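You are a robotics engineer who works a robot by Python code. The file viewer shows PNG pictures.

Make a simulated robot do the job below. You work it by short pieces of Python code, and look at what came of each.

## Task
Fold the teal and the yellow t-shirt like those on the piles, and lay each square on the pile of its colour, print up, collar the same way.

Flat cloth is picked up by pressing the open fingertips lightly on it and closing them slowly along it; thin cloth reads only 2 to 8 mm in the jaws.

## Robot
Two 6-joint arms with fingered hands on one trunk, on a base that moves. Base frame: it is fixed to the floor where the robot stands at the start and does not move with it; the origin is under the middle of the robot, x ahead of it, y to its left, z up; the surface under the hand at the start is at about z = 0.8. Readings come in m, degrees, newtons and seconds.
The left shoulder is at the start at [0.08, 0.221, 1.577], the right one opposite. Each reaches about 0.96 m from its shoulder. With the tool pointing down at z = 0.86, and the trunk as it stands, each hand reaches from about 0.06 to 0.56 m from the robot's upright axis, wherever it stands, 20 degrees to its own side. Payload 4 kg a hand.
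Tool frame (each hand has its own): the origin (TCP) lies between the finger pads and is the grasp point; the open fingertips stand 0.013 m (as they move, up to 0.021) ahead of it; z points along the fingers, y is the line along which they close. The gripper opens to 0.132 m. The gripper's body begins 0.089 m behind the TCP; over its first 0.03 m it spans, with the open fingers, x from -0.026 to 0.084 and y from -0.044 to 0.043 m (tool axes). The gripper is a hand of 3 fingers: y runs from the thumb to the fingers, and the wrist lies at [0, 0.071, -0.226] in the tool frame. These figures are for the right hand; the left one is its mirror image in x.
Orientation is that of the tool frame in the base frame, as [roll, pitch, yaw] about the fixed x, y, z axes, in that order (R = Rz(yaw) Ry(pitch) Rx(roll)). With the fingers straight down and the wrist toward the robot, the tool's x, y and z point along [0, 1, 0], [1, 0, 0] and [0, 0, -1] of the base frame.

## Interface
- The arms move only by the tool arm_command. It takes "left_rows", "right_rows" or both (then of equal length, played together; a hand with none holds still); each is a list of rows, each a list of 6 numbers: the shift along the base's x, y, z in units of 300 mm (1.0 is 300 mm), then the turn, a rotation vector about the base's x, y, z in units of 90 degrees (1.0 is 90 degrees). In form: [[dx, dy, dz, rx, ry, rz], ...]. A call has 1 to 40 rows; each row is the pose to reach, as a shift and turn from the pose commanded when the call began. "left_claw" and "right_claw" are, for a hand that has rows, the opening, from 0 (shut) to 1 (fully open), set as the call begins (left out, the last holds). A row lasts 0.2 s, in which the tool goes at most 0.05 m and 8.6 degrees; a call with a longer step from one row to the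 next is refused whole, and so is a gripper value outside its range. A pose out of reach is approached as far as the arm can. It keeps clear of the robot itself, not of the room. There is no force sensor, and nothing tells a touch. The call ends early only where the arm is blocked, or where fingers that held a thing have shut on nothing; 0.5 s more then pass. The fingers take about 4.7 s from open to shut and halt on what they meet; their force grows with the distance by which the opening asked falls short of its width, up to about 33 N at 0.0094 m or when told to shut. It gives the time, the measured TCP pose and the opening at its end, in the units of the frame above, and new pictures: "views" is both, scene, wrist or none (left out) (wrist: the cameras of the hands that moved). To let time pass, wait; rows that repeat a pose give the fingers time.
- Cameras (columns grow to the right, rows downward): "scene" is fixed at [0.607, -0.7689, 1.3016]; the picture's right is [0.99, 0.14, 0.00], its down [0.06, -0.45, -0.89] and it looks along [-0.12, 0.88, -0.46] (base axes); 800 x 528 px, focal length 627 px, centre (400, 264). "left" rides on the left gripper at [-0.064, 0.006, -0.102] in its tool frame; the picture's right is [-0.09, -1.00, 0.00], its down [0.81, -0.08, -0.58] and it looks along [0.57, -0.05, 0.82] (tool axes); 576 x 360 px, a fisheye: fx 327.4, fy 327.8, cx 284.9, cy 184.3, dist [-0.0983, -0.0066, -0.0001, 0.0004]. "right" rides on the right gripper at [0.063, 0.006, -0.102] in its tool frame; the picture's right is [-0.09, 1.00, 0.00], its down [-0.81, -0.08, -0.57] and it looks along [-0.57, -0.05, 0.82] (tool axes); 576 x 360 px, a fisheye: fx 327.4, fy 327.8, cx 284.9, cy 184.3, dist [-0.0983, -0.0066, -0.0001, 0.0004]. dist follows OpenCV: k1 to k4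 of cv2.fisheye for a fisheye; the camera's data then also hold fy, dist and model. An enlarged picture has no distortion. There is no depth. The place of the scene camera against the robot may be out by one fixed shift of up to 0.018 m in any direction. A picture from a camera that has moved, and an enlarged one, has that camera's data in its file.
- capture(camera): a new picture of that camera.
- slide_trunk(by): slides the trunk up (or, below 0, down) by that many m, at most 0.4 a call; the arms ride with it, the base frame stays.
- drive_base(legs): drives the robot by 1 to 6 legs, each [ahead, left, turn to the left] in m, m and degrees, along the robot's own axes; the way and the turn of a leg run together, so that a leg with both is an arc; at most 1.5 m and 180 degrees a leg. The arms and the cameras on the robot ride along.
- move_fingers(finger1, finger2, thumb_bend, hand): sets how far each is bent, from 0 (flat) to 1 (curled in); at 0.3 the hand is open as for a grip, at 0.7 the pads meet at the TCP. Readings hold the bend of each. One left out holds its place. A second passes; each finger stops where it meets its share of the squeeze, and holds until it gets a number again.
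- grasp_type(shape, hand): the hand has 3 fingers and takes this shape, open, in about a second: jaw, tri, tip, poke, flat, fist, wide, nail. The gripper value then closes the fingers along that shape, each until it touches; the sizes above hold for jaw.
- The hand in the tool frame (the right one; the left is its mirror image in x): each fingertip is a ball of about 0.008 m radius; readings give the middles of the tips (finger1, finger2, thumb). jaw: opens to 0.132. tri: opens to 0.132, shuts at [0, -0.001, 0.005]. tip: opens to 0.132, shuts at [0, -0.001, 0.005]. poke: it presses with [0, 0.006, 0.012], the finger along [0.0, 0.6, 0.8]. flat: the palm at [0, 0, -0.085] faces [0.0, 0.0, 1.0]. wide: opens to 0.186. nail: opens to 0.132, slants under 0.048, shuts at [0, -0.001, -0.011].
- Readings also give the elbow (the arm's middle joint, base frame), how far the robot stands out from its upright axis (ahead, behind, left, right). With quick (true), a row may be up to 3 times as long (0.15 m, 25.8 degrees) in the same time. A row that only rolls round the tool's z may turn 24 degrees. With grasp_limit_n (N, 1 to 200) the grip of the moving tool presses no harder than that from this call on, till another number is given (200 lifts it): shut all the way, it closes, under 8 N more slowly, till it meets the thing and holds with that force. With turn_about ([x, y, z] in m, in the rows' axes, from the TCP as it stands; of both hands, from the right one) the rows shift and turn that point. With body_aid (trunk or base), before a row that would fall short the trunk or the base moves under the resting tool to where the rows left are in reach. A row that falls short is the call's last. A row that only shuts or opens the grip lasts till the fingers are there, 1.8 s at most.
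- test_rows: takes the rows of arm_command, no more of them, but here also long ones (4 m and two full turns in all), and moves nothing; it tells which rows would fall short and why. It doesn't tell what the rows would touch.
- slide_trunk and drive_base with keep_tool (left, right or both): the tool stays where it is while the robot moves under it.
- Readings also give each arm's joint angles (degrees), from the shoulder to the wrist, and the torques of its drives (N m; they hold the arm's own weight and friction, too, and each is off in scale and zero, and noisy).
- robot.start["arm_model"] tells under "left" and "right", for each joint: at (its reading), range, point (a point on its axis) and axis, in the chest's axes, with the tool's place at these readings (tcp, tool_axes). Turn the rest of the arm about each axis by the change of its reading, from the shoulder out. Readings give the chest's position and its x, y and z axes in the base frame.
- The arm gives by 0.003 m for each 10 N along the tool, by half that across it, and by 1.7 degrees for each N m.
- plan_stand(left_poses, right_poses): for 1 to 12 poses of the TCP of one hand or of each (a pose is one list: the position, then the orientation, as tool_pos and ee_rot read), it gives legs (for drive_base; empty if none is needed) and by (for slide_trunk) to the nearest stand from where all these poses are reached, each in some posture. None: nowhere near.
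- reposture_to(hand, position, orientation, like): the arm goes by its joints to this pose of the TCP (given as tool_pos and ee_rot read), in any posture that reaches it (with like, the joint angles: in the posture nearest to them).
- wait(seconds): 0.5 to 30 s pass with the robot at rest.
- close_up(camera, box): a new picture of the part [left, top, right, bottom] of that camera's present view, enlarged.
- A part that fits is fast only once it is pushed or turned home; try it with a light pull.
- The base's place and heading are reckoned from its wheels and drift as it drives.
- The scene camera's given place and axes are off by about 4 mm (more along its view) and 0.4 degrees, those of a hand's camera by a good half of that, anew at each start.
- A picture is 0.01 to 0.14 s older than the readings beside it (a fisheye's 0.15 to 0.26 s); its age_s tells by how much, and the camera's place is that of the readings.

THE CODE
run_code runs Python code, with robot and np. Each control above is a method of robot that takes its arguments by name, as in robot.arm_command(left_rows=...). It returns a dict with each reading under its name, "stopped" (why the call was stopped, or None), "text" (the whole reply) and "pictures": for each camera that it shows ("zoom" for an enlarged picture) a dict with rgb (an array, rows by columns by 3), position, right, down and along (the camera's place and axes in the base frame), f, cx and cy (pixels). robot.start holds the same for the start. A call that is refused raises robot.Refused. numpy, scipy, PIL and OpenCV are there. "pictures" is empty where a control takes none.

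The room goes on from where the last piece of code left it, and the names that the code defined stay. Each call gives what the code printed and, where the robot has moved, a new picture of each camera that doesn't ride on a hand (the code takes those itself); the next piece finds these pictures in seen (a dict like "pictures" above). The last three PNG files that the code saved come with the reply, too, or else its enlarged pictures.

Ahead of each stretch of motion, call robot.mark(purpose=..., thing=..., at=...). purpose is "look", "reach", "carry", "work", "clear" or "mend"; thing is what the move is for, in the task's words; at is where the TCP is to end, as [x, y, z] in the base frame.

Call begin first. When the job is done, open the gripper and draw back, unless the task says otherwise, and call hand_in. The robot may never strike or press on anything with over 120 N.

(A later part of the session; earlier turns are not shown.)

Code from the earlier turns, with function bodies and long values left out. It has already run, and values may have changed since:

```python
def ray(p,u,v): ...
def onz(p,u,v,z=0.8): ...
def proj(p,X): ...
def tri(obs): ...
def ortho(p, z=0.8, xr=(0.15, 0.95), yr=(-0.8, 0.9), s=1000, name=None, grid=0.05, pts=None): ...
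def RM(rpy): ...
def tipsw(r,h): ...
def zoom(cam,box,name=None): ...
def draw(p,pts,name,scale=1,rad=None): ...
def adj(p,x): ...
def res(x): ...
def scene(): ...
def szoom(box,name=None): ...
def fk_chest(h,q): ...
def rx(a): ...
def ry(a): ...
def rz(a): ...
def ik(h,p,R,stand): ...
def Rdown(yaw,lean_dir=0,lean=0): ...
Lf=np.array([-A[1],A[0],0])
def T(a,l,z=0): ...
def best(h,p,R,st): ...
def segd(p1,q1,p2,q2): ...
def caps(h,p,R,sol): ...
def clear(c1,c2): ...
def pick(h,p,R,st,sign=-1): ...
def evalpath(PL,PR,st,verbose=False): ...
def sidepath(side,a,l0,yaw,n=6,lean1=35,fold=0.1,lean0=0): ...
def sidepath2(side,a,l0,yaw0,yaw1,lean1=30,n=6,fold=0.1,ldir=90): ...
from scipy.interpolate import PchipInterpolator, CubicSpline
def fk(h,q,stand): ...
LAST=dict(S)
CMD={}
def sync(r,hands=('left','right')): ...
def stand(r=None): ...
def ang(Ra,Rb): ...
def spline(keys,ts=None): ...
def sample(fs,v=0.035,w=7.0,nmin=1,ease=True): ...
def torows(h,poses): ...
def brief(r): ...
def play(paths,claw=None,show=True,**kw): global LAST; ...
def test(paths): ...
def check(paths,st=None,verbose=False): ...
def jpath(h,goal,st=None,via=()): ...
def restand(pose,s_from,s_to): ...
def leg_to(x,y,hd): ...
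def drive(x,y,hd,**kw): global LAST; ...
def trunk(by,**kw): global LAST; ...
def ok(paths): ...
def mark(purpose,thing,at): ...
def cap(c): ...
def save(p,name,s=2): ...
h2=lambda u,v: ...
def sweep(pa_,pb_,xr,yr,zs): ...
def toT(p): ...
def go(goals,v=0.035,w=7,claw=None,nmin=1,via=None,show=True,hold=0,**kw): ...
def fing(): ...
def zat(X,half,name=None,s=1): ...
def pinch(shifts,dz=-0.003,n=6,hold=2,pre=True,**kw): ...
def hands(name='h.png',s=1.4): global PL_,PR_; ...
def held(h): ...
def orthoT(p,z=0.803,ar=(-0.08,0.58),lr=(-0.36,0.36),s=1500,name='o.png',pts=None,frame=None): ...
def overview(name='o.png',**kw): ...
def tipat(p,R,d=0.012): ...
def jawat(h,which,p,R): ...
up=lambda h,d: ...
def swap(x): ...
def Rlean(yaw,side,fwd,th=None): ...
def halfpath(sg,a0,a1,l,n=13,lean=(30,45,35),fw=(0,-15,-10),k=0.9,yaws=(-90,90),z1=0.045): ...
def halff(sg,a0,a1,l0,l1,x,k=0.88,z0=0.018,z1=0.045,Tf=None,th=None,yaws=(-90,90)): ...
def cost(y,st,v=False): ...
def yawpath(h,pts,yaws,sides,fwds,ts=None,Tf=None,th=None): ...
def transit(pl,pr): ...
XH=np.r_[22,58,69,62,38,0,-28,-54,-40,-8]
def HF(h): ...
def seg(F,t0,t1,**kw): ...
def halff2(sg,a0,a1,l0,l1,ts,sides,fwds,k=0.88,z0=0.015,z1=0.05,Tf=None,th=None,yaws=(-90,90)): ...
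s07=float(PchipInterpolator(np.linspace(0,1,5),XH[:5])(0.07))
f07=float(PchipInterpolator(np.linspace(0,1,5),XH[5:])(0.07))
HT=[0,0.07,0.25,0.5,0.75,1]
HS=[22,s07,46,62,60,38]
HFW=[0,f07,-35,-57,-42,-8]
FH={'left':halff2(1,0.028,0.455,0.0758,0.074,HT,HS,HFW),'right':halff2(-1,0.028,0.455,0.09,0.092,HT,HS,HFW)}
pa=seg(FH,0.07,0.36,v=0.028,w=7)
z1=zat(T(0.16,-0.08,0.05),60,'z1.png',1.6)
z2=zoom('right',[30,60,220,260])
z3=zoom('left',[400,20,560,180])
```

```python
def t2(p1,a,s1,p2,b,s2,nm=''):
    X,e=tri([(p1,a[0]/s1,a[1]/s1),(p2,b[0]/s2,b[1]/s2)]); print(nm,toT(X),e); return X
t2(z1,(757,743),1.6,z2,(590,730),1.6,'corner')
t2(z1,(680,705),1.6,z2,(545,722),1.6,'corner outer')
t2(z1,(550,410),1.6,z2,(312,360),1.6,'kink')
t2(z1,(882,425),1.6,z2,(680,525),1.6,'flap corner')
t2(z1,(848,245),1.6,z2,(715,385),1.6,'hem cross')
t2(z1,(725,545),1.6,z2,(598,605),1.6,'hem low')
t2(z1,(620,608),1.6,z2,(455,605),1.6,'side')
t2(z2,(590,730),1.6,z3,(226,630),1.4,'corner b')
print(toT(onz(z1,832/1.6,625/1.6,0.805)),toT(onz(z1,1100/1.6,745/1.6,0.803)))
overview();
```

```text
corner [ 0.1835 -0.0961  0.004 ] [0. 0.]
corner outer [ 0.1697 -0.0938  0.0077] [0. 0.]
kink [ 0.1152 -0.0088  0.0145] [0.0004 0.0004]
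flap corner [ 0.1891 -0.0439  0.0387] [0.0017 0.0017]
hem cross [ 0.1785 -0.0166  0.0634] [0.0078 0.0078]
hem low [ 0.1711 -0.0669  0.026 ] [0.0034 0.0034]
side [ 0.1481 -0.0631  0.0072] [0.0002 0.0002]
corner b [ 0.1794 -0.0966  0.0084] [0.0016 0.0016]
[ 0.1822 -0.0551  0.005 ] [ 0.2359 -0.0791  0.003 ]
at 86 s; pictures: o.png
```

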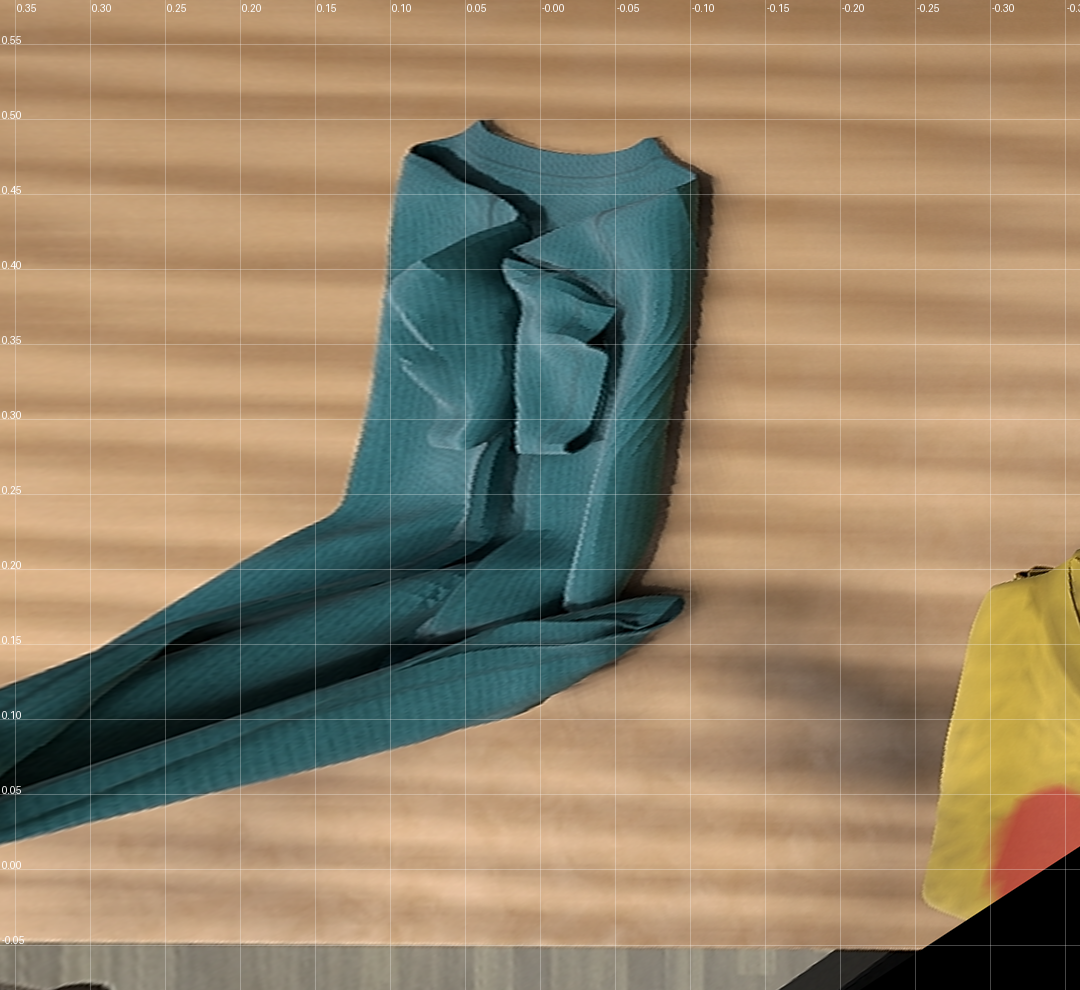

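```python
tt=0.36; s_=-float(PchipInterpolator(HT,HS)(tt)); f_=float(PchipInterpolator(HT,HFW)(tt)); y_=90-180*tt
g=T(0.171,-0.080,0.0152)
fr=yawpath('right',[CMD['right'][0],T(0.155,-0.125,0.14),T(0.168,-0.10,0.07),T(0.171,-0.083,0.04),g],[y_,100,178,185,185],[s_,-25,-3,0,0],[f_,-18,0,0,0],[0,0.4,0.8,0.9,1])
pa=sample({'right':fr},v=0.025,w=8.2); n=len(pa['right'])
print(n,evalpath([CMD['left']]*n,pa['right'],stand()),ok(pa), pick('right',*pa['right'][-1],stand())[0].round())
mark('mend','dropped hem corner of the teal t-shirt',g)
pa1={'right':pa['right'][:-2]}; rest=pa['right'][-2:]
assert ok(pa1); play(pa1,claw={'right':0.042})
print([toT(p) for p in tipsw(LAST,'right')])
zat(T(0.17,-0.08,0.03),60,'z1.png',1.5); save(cap('right'),'r.png',2)
```

```text
24 (np.float64(5.7), np.float64(0.069), np.float64(7.7)) True [ -31.  -18.  113.  -20.  -60. -149.]
t 90.6 stopped None base [0.0479, 0.3076, -7.9] chest z 1.4146
  left [0.4171, 0.3362, 0.9985] [108.6, 22.5, 39.9] w 0.0 err mm [1.3, -0.4, 0.9] 0.4 q [7.3, -31.2, 0.0, 136.3, 37.8, -96.9, -35.7]
  right [0.4123, 0.1719, 0.8514] [179.9, 0.4, -94.5] w 0.0433 err mm [0.5, -0.5, 0.5] 0.2 q [-29.0, -18.1, 0.0, 119.6, -17.6, -65.4, -152.0]
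[array([ 0.1432, -0.1016,  0.047 ]), array([ 0.1407, -0.0784,  0.0462]), array([ 0.2009, -0.0861,  0.0477])]
at 91 s; pictures: scene, z1.png, r.png
```

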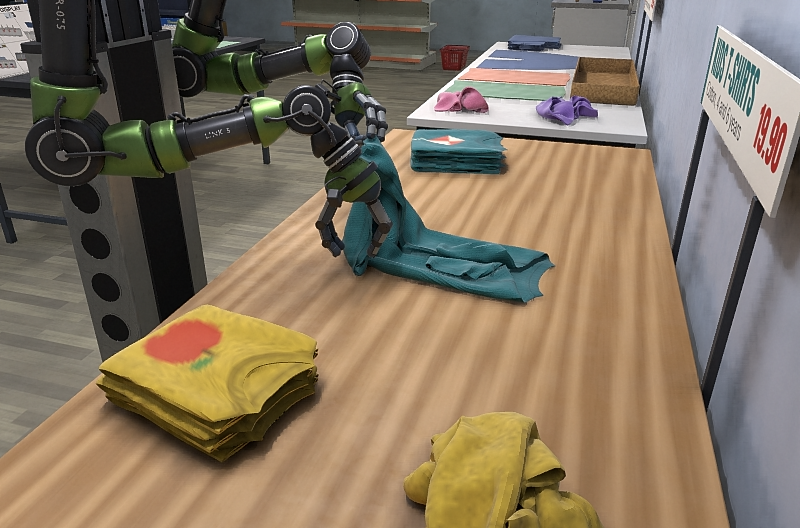

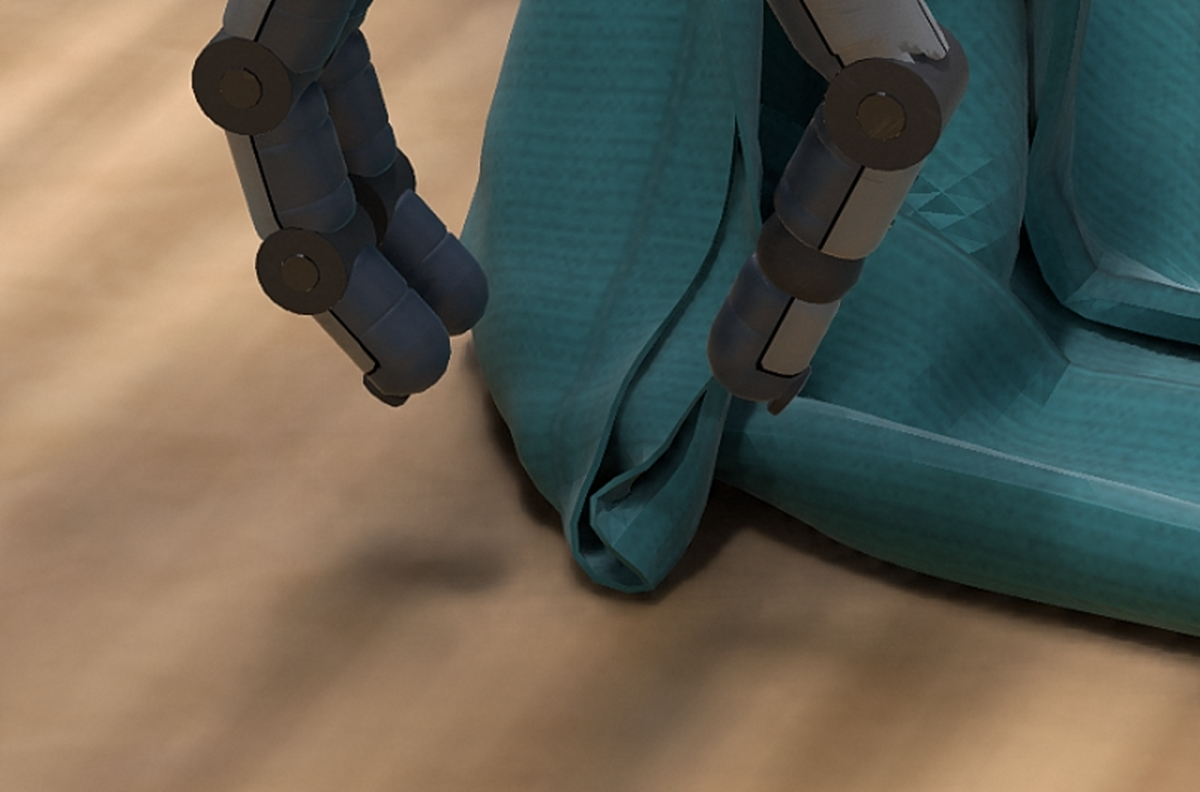

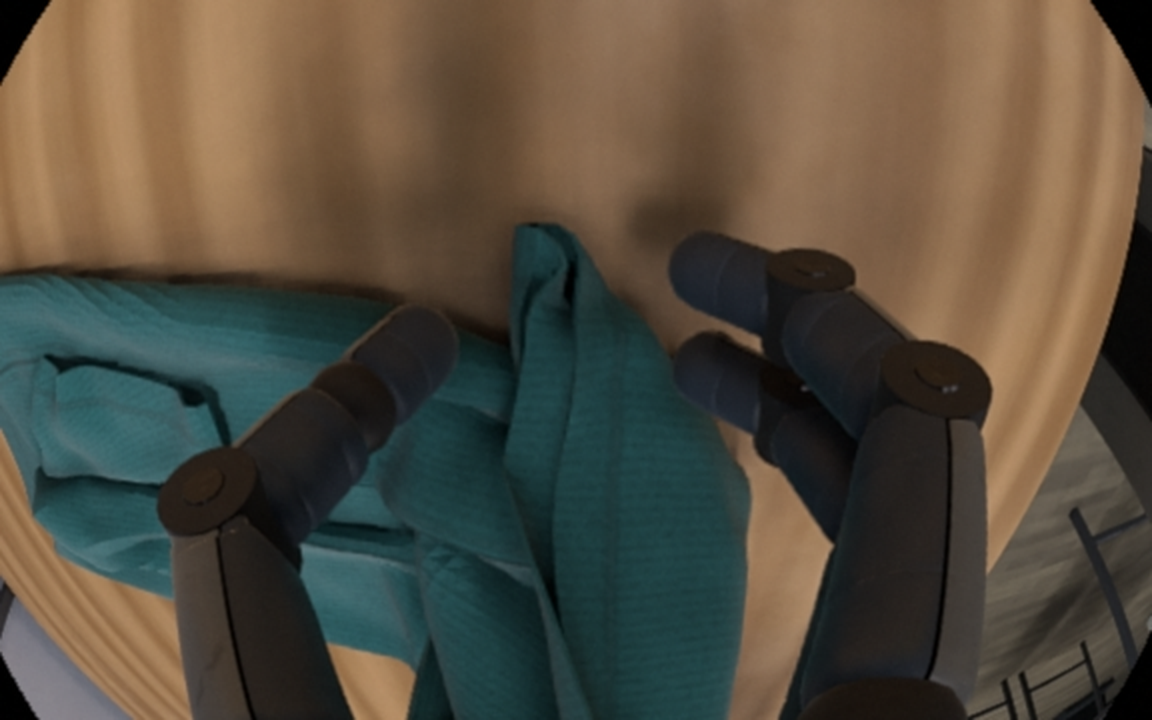

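```python
go({'right':(T(0.169,-0.080,0.0158),Rlean(187,0,0))},v=0.015,show=False)
pinch({'right':Lf*0.005},dz=0,n=7,hold=3); print(held('right')); fing()
zat(T(0.17,-0.08,0.03),60,'z1.png',1.5); save(cap('right'),'r.png',2)
```

```text
t 96.1 stopped None base [0.0479, 0.3076, -7.9] chest z 1.4146
  left [0.417, 0.3362, 0.9985] [108.6, 22.5, 39.9] w 0.0 err mm [1.2, -0.4, 0.9] 0.4 q [7.3, -31.2, 0.0, 136.3, 37.9, -96.9, -35.7]
  right [0.4125, 0.1851, 0.8168] [179.9, -0.1, -91.5] w 0.0 err mm [0.2, -0.3, 1.0] 0.2 q [-31.2, -17.6, 0.0, 113.4, -18.3, -60.0, -150.9]
0.0163
left 0.0 [[-0.0122, 0.0038, 0.0056], [0.0125, 0.0034, 0.0054], [-0.0001, -0.0016, 0.0019]] [-1.0, -2.72, 2.6, 7.61, 0.85, 0.34, -0.25]
right 0.0 [[0.0121, 0.0057, 0.0058], [-0.0114, 0.0046, 0.0055], [-0.0004, -0.0112, 0.0051]] [-0.29, 7.13, 1.72, 3.81, -0.23, -0.07, 0.01]
at 96 s; pictures: scene, z1.png, r.png
```

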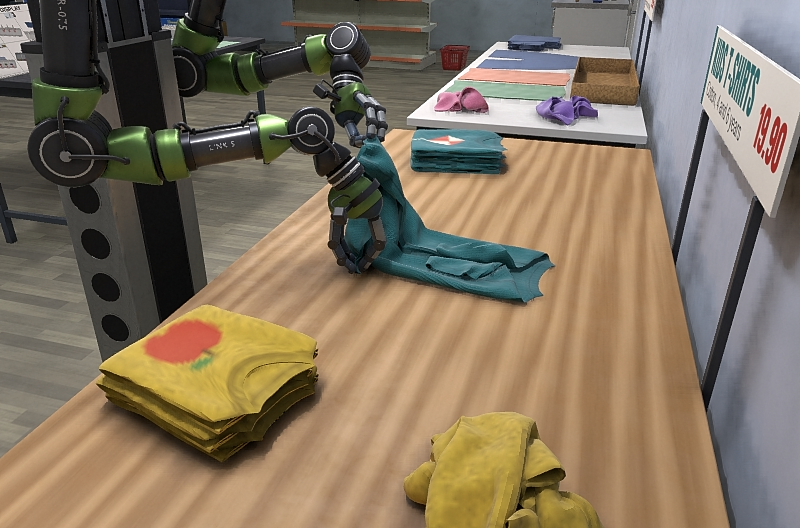

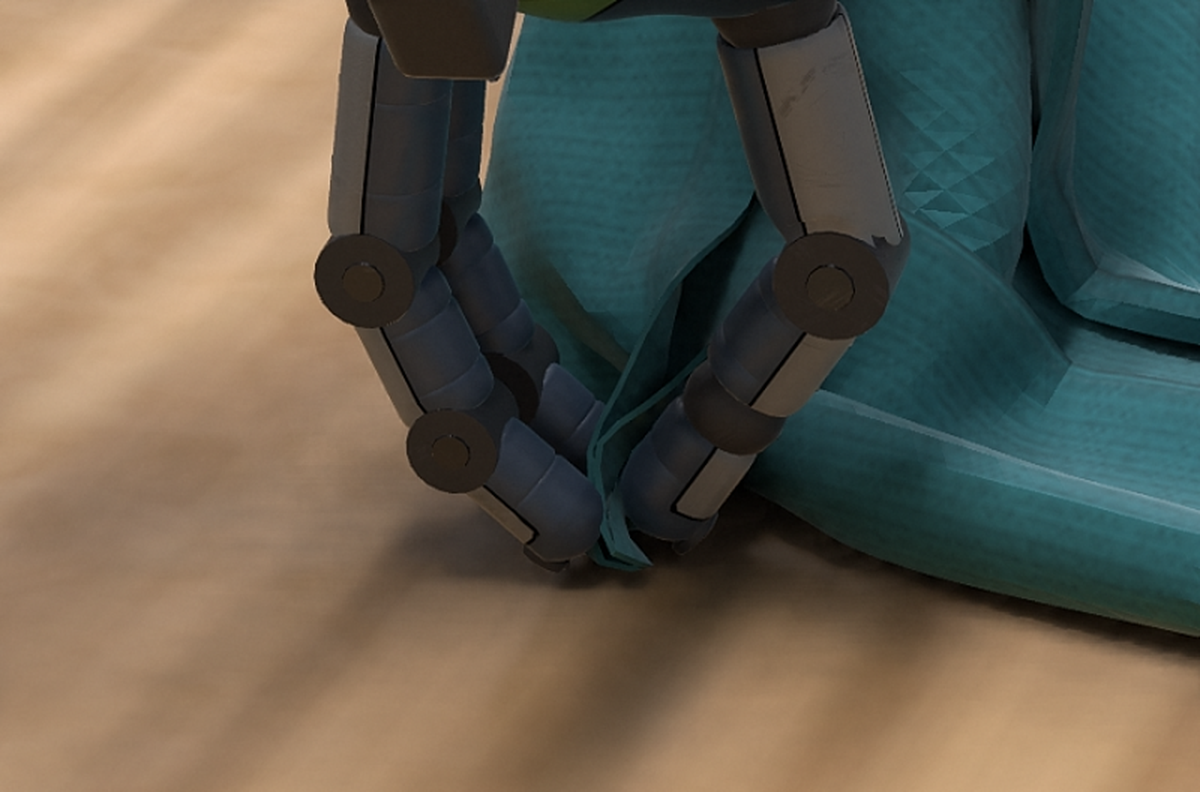

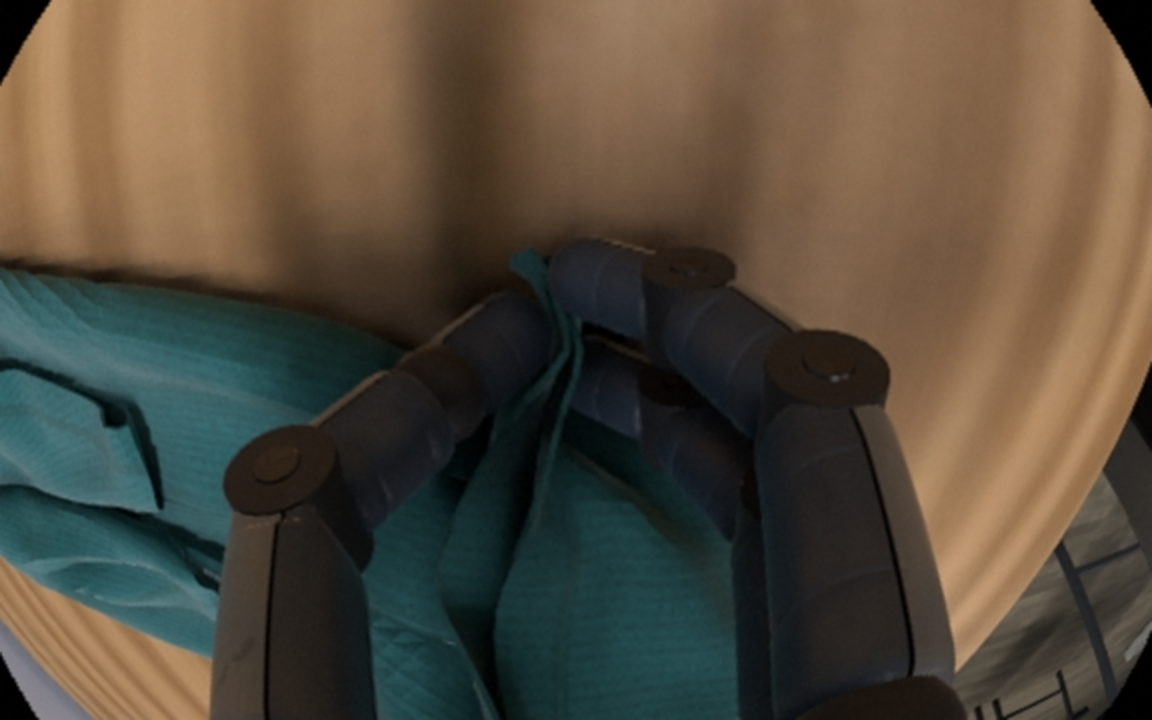

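```python
g=T(0.148,-0.088,0.205)
mark('mend','dropped hem corner of the teal t-shirt',g)
fr=yawpath('right',[CMD['right'][0],T(0.155,-0.085,0.07),T(0.145,-0.09,0.14),g],[187,186,184,182],[0,0,0,0],[0,-3,-6,-8])
pa=sample({'right':fr},v=0.025); n=len(pa['right']); print(n,evalpath([CMD['left']]*n,pa['right'],stand())); assert ok(pa); play(pa)
print(held('left'),held('right')); zat(T(0.25,-0.03,0.1),200,'za.png',1.8); hands(); overview();
```

```text
9 (np.float64(2.9), np.float64(0.066), np.float64(4.8))
t 98.4 stopped None base [0.0479, 0.3076, -7.9] chest z 1.4146
  left [0.4171, 0.3362, 0.9985] [108.6, 22.5, 39.9] w 0.0 err mm [1.3, -0.4, 0.9] 0.4 q [7.3, -31.2, 0.0, 136.3, 37.9, -96.9, -35.7]
  right [0.3897, 0.1755, 1.0058] [-172.3, -0.6, -96.4] w 0.0 err mm [0.0, -0.0, 0.8] 0.4 q [-37.0, -17.4, 0.0, 144.2, -26.0, -85.6, -152.4]
0.0052 0.0163
at 99 s; pictures: scene, za.png, h.png, o.png
```

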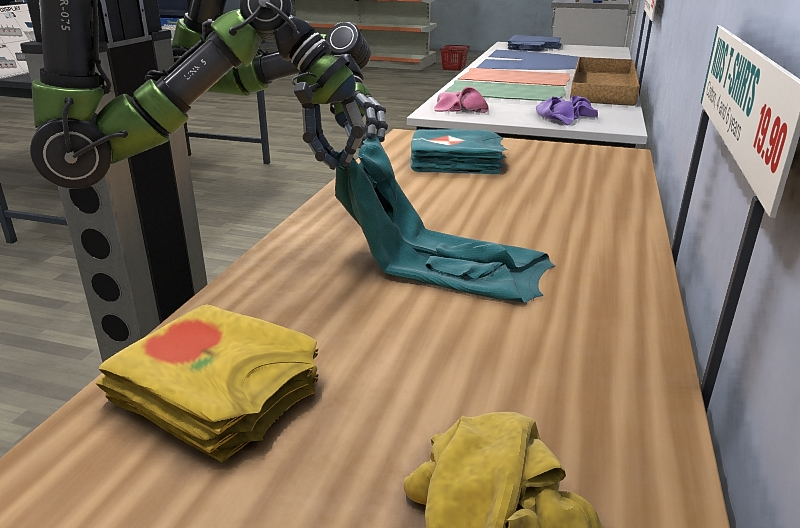

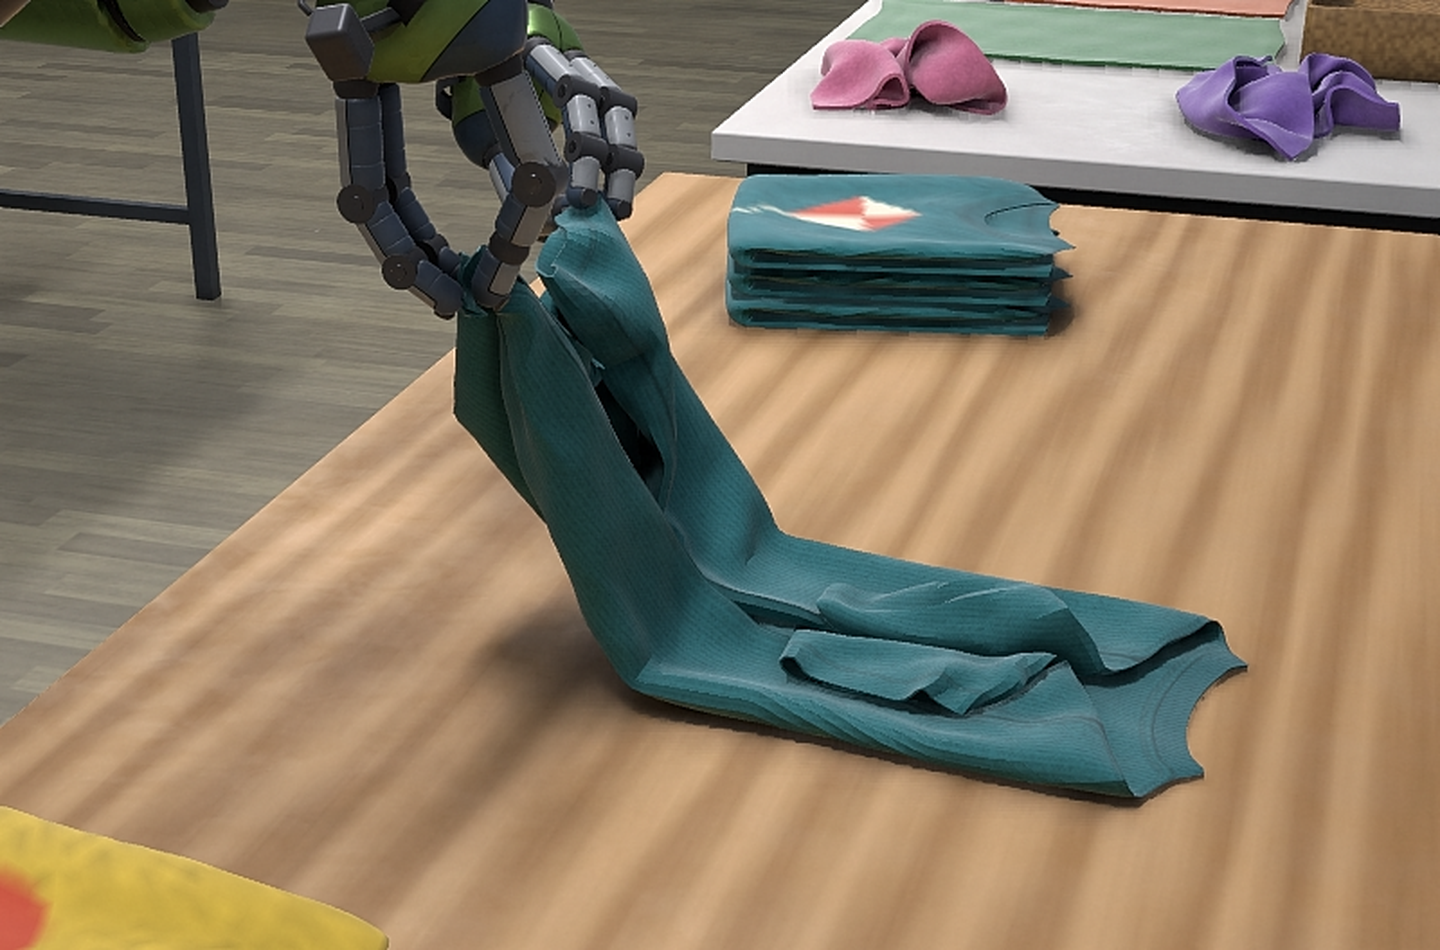

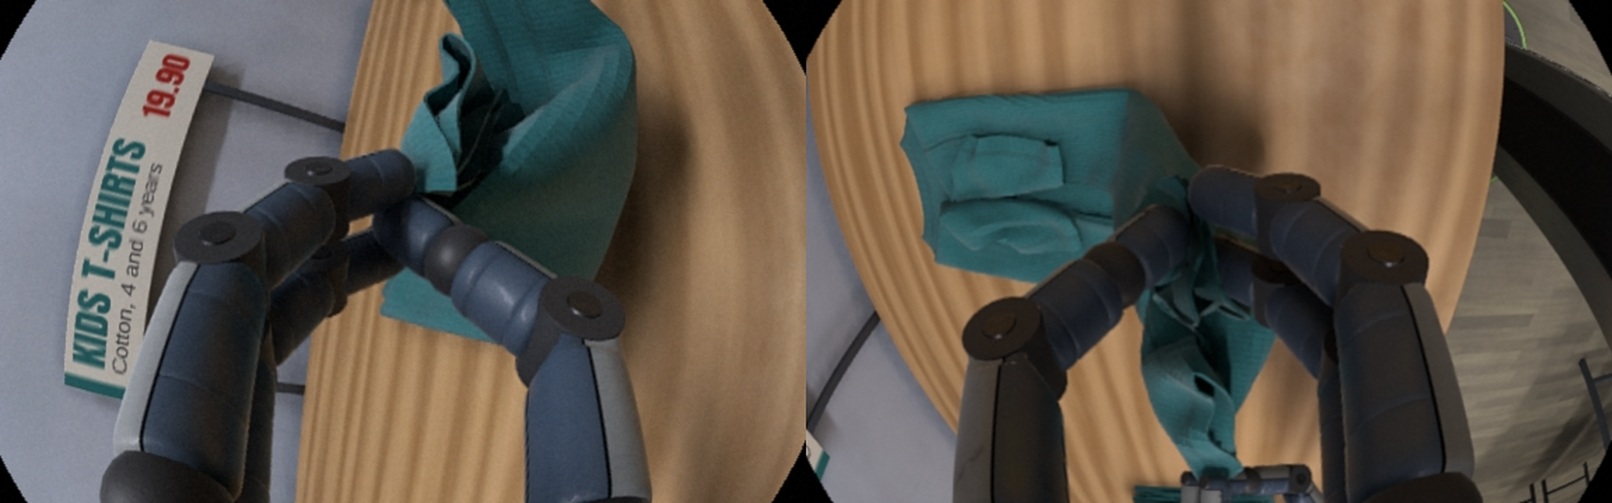

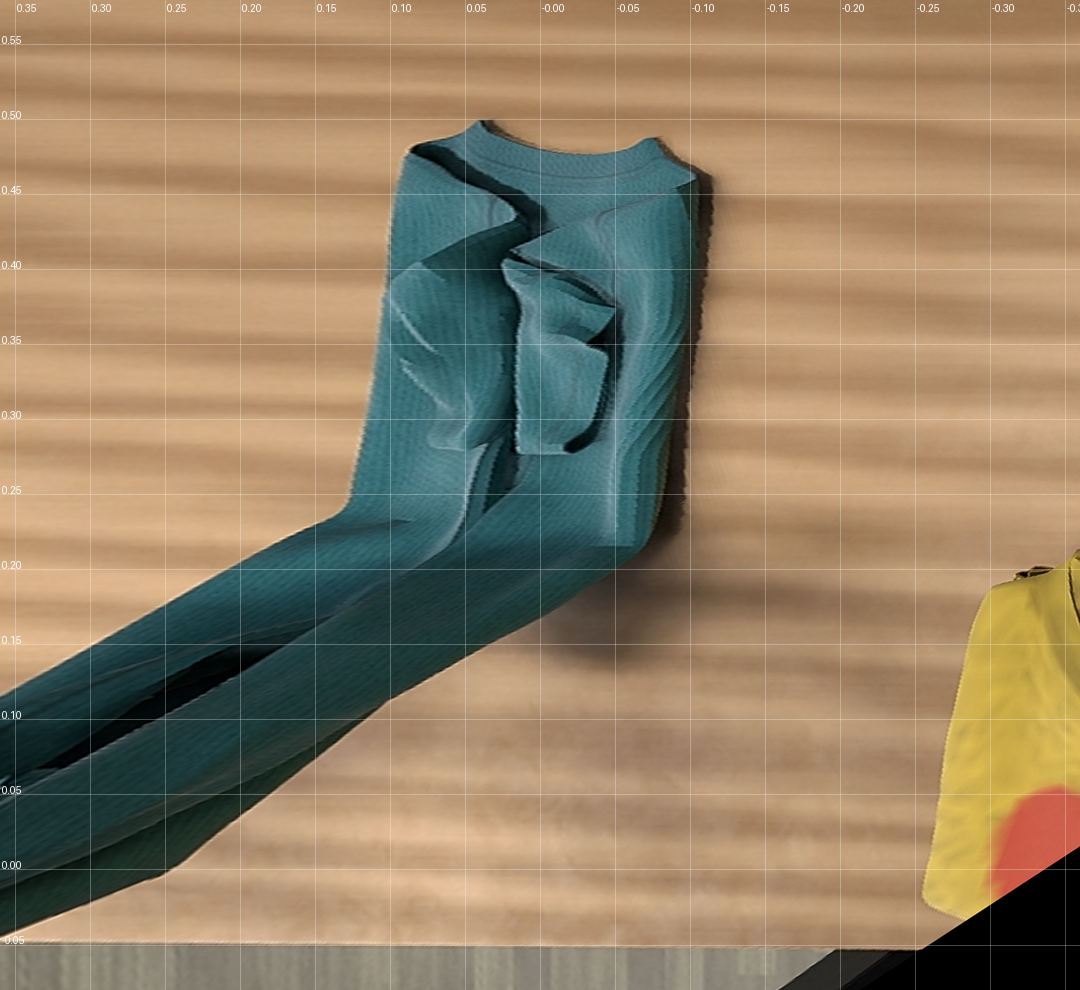

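```python
fs_=PchipInterpolator(HT,HS); ff_=PchipInterpolator(HT,HFW)
tk=np.array([0.36,0.5,0.65,0.8,0.92,1.0]); sk=(tk-0.36)/0.64
Lp=[CMD['left'][0],T(0.243,0.113,0.218),T(0.343,0.108,0.195),T(0.415,0.101,0.14),T(0.448,0.096,0.085),T(0.458,0.094,0.05)]
Rp=[CMD['right'][0],T(0.235,-0.075,0.235),T(0.336,-0.078,0.212),T(0.41,-0.085,0.155),T(0.448,-0.09,0.095),T(0.462,-0.092,0.055)]
fl=yawpath('left',Lp,-90+180*tk,fs_(tk),ff_(tk),sk)
fr=yawpath('right',Rp,[182,180,178,176,174,173],[0,-3,-6,-8,-10,-10],[-8,-3,2,8,13,15],sk)
FH={'left':fl,'right':fr}
pa=seg(FH,0,1,v=0.028,w=6); print(check(pa),ok(pa))
mark('work','fold the teal t-shirt in half',Lp[-1])
pa=seg(FH,0,0.68,v=0.028,w=6); play(pa); print(held('left'),held('right'))
zat(T(0.33,-0.03,0.08),150,'za.png',1.8); hands()
```

```text
(np.float64(3.4), np.float64(0.098), np.float64(5.8)) True
t 103.7 stopped None base [0.0479, 0.3076, -7.9] chest z 1.4146
  left [0.6805, 0.3244, 0.9426] [-137.2, 61.7, 161.2] w 0.0 err mm [1.0, -0.1, 0.6] 0.3 q [11.6, 18.4, 0.0, 66.1, 84.9, -105.9, 21.2]
  right [0.6472, 0.1404, 0.9582] [171.4, 7.4, -102.9] w 0.0 err mm [-0.4, -0.8, 1.1] 0.3 q [-12.0, 22.6, 0.0, 92.0, -2.9, -82.4, -161.1]
0.0009 0.0163
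at 104 s; pictures: scene, za.png, h.png
```

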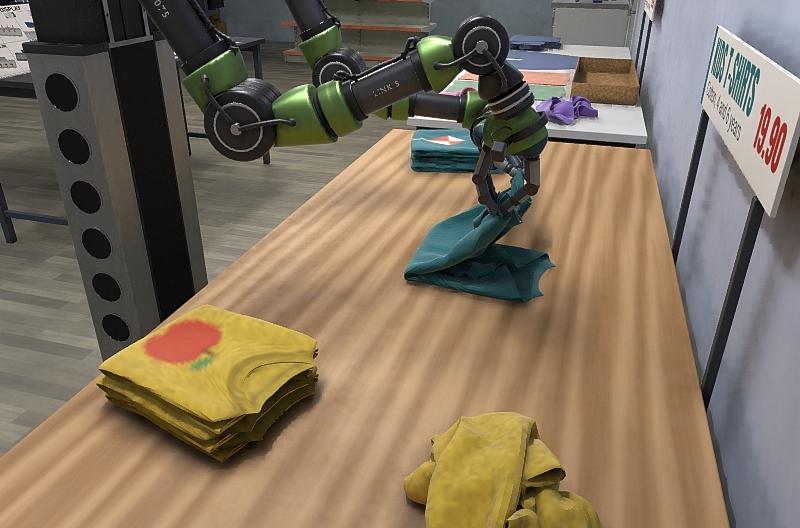

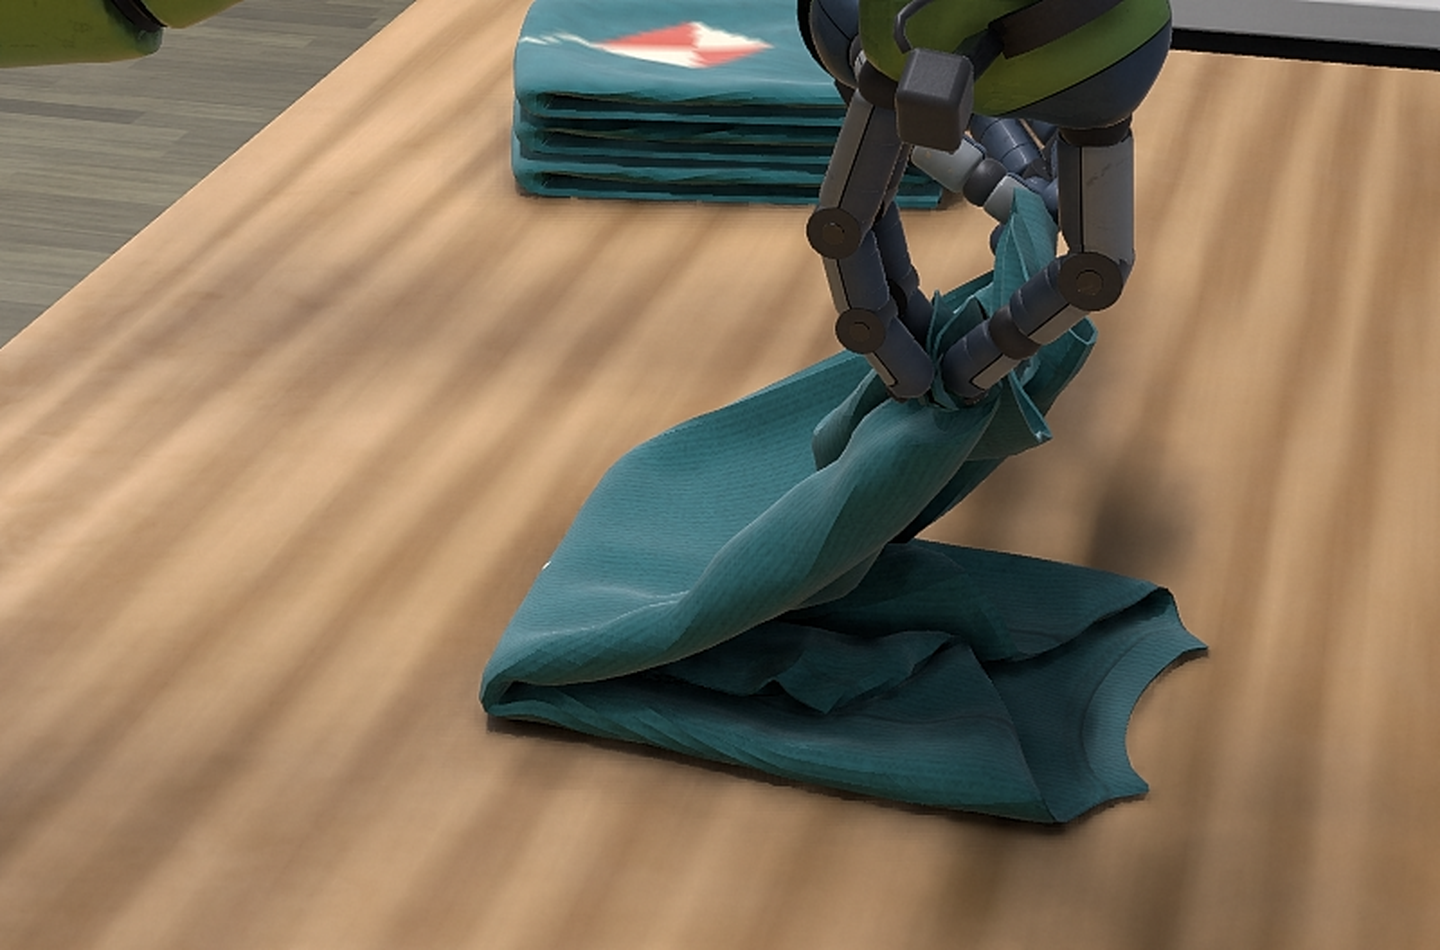

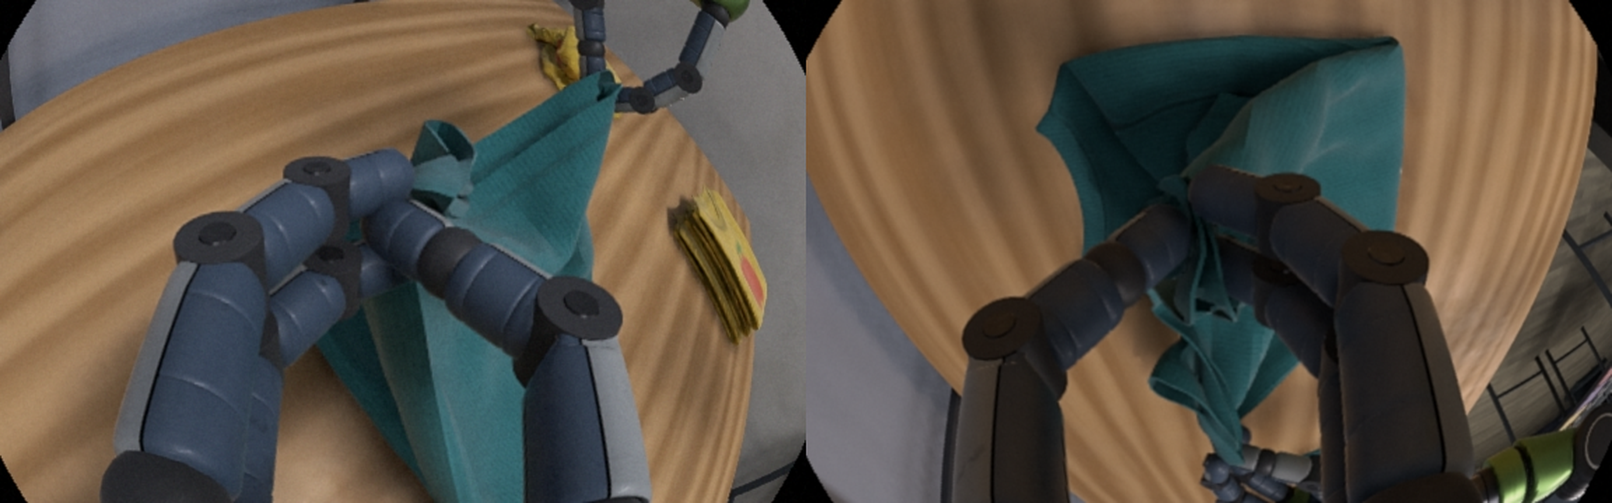

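```python
print('fold right end',toT(onz(PR_,1400/1.4-576,45/1.4,0.812)),toT(onz(PR_,1397/1.4-576,215/1.4,0.815)))
t_=0.36+0.64*0.68
fl=yawpath('left',[CMD['left'][0],T(0.448,0.095,0.088),T(0.462,0.092,0.047)],[-90+180*t_,60,63],[float(fs_(t_)),50,42],[float(ff_(t_)),-27,-18],[0,0.55,1])
fr=yawpath('right',[CMD['right'][0],T(0.448,-0.09,0.095),T(0.464,-0.092,0.047)],[176,174,173],[-8,-10,-10],[8,13,15],[0,0.55,1])
pa=sample({'left':fl,'right':fr},v=0.022,w=6); print(check(pa)); assert ok(pa); play(pa); print(held('left'),held('right'))
zat(T(0.36,-0.02,0.03),110,'za.png',1.8); hands()
```

```text
fold right end [ 0.2599 -0.082   0.012 ] [0.2551 0.0548 0.015 ]
(-99, -1, 999)
t 106.0 stopped None base [0.0479, 0.3076, -7.9] chest z 1.4146
  left [0.7278, 0.308, 0.848] [-146.5, 33.8, 155.1] w 0.0 err mm [1.4, -0.3, 1.0] 0.5 q [6.8, 44.7, 0.0, 16.1, 70.8, -95.6, 22.9]
  right [0.7012, 0.1257, 0.8481] [163.5, 7.8, -106.4] w 0.0 err mm [-0.6, -0.3, 1.1] 0.4 q [-9.2, 35.1, 0.0, 53.7, -0.3, -63.9, -160.4]
0.0001 0.0163
at 106 s; pictures: scene, za.png, h.png
```

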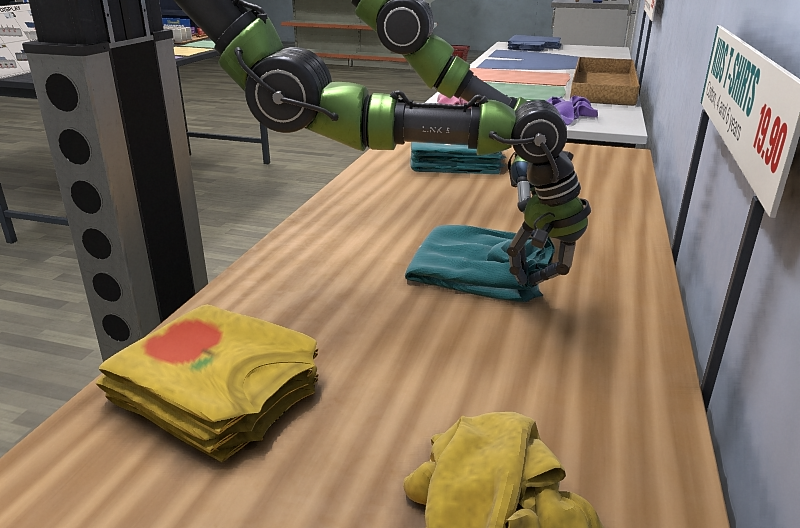

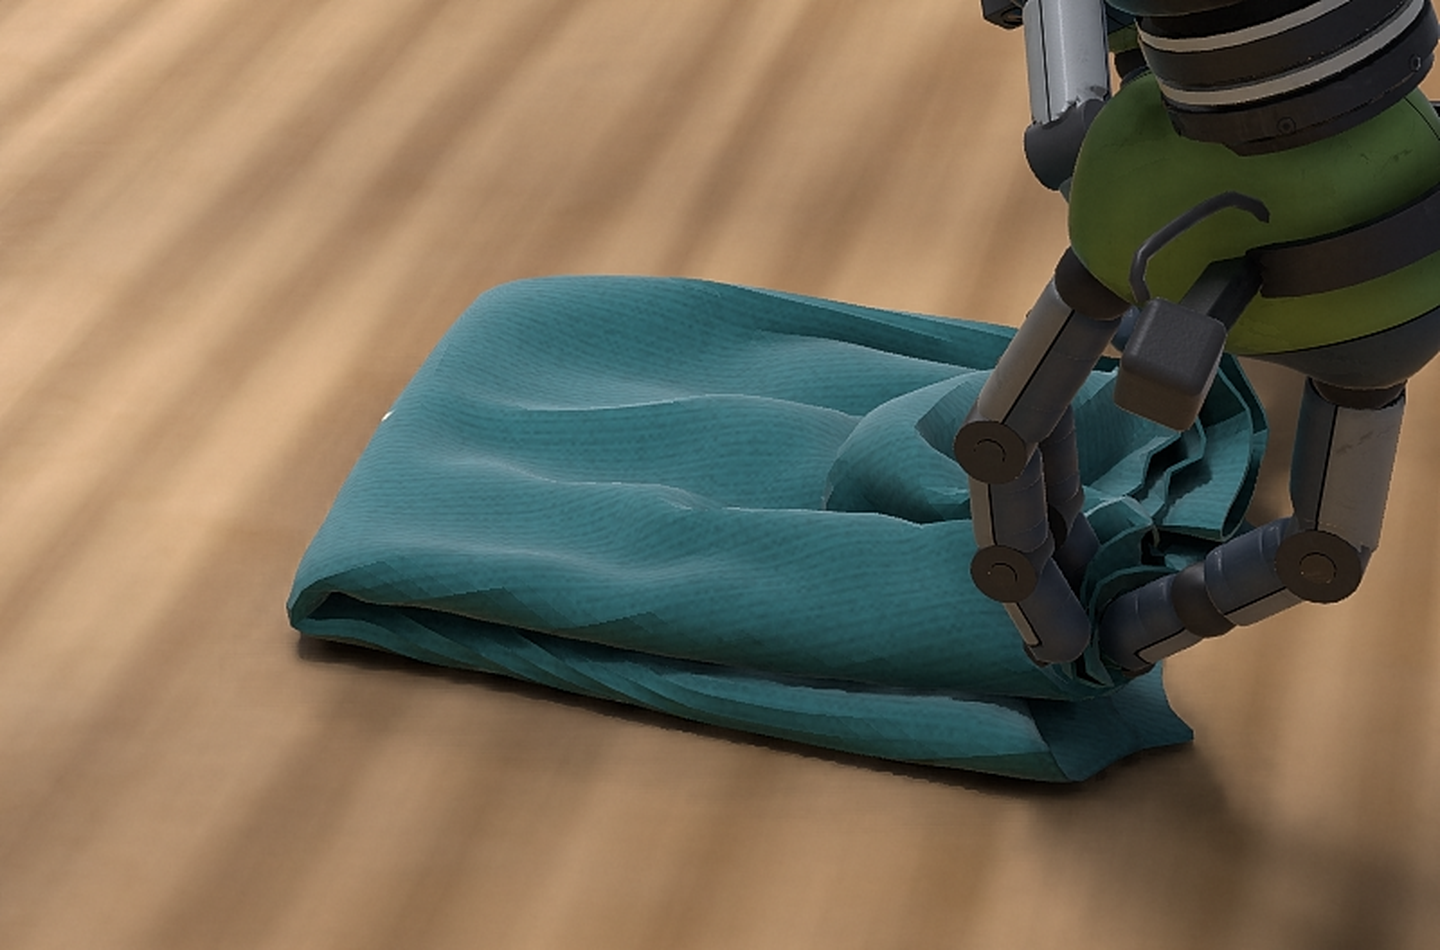

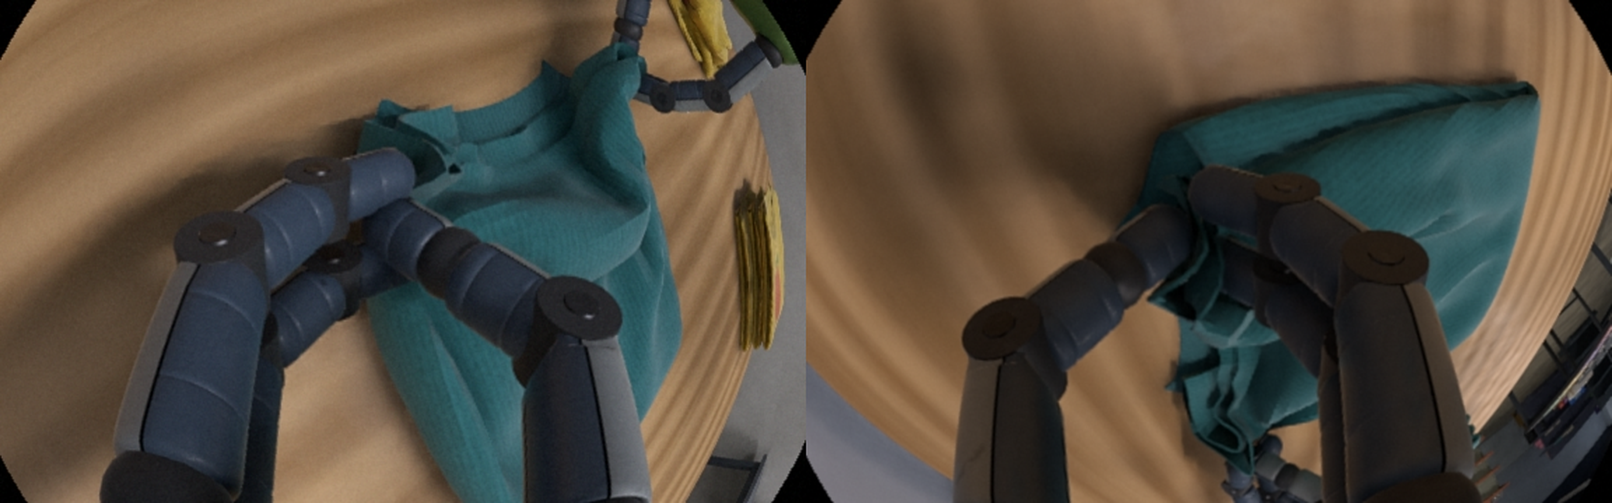

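```python
save(zoom('left',[230,20,500,290]),'z1.png',2)
save(zoom('right',[200,130,430,360]),'z2.png',1.8)
overview(z=0.83,ar=(0.2,0.56),lr=(-0.18,0.2),s=2500);
```

```text
at 106 s; pictures: z1.png, z2.png, o.png
```

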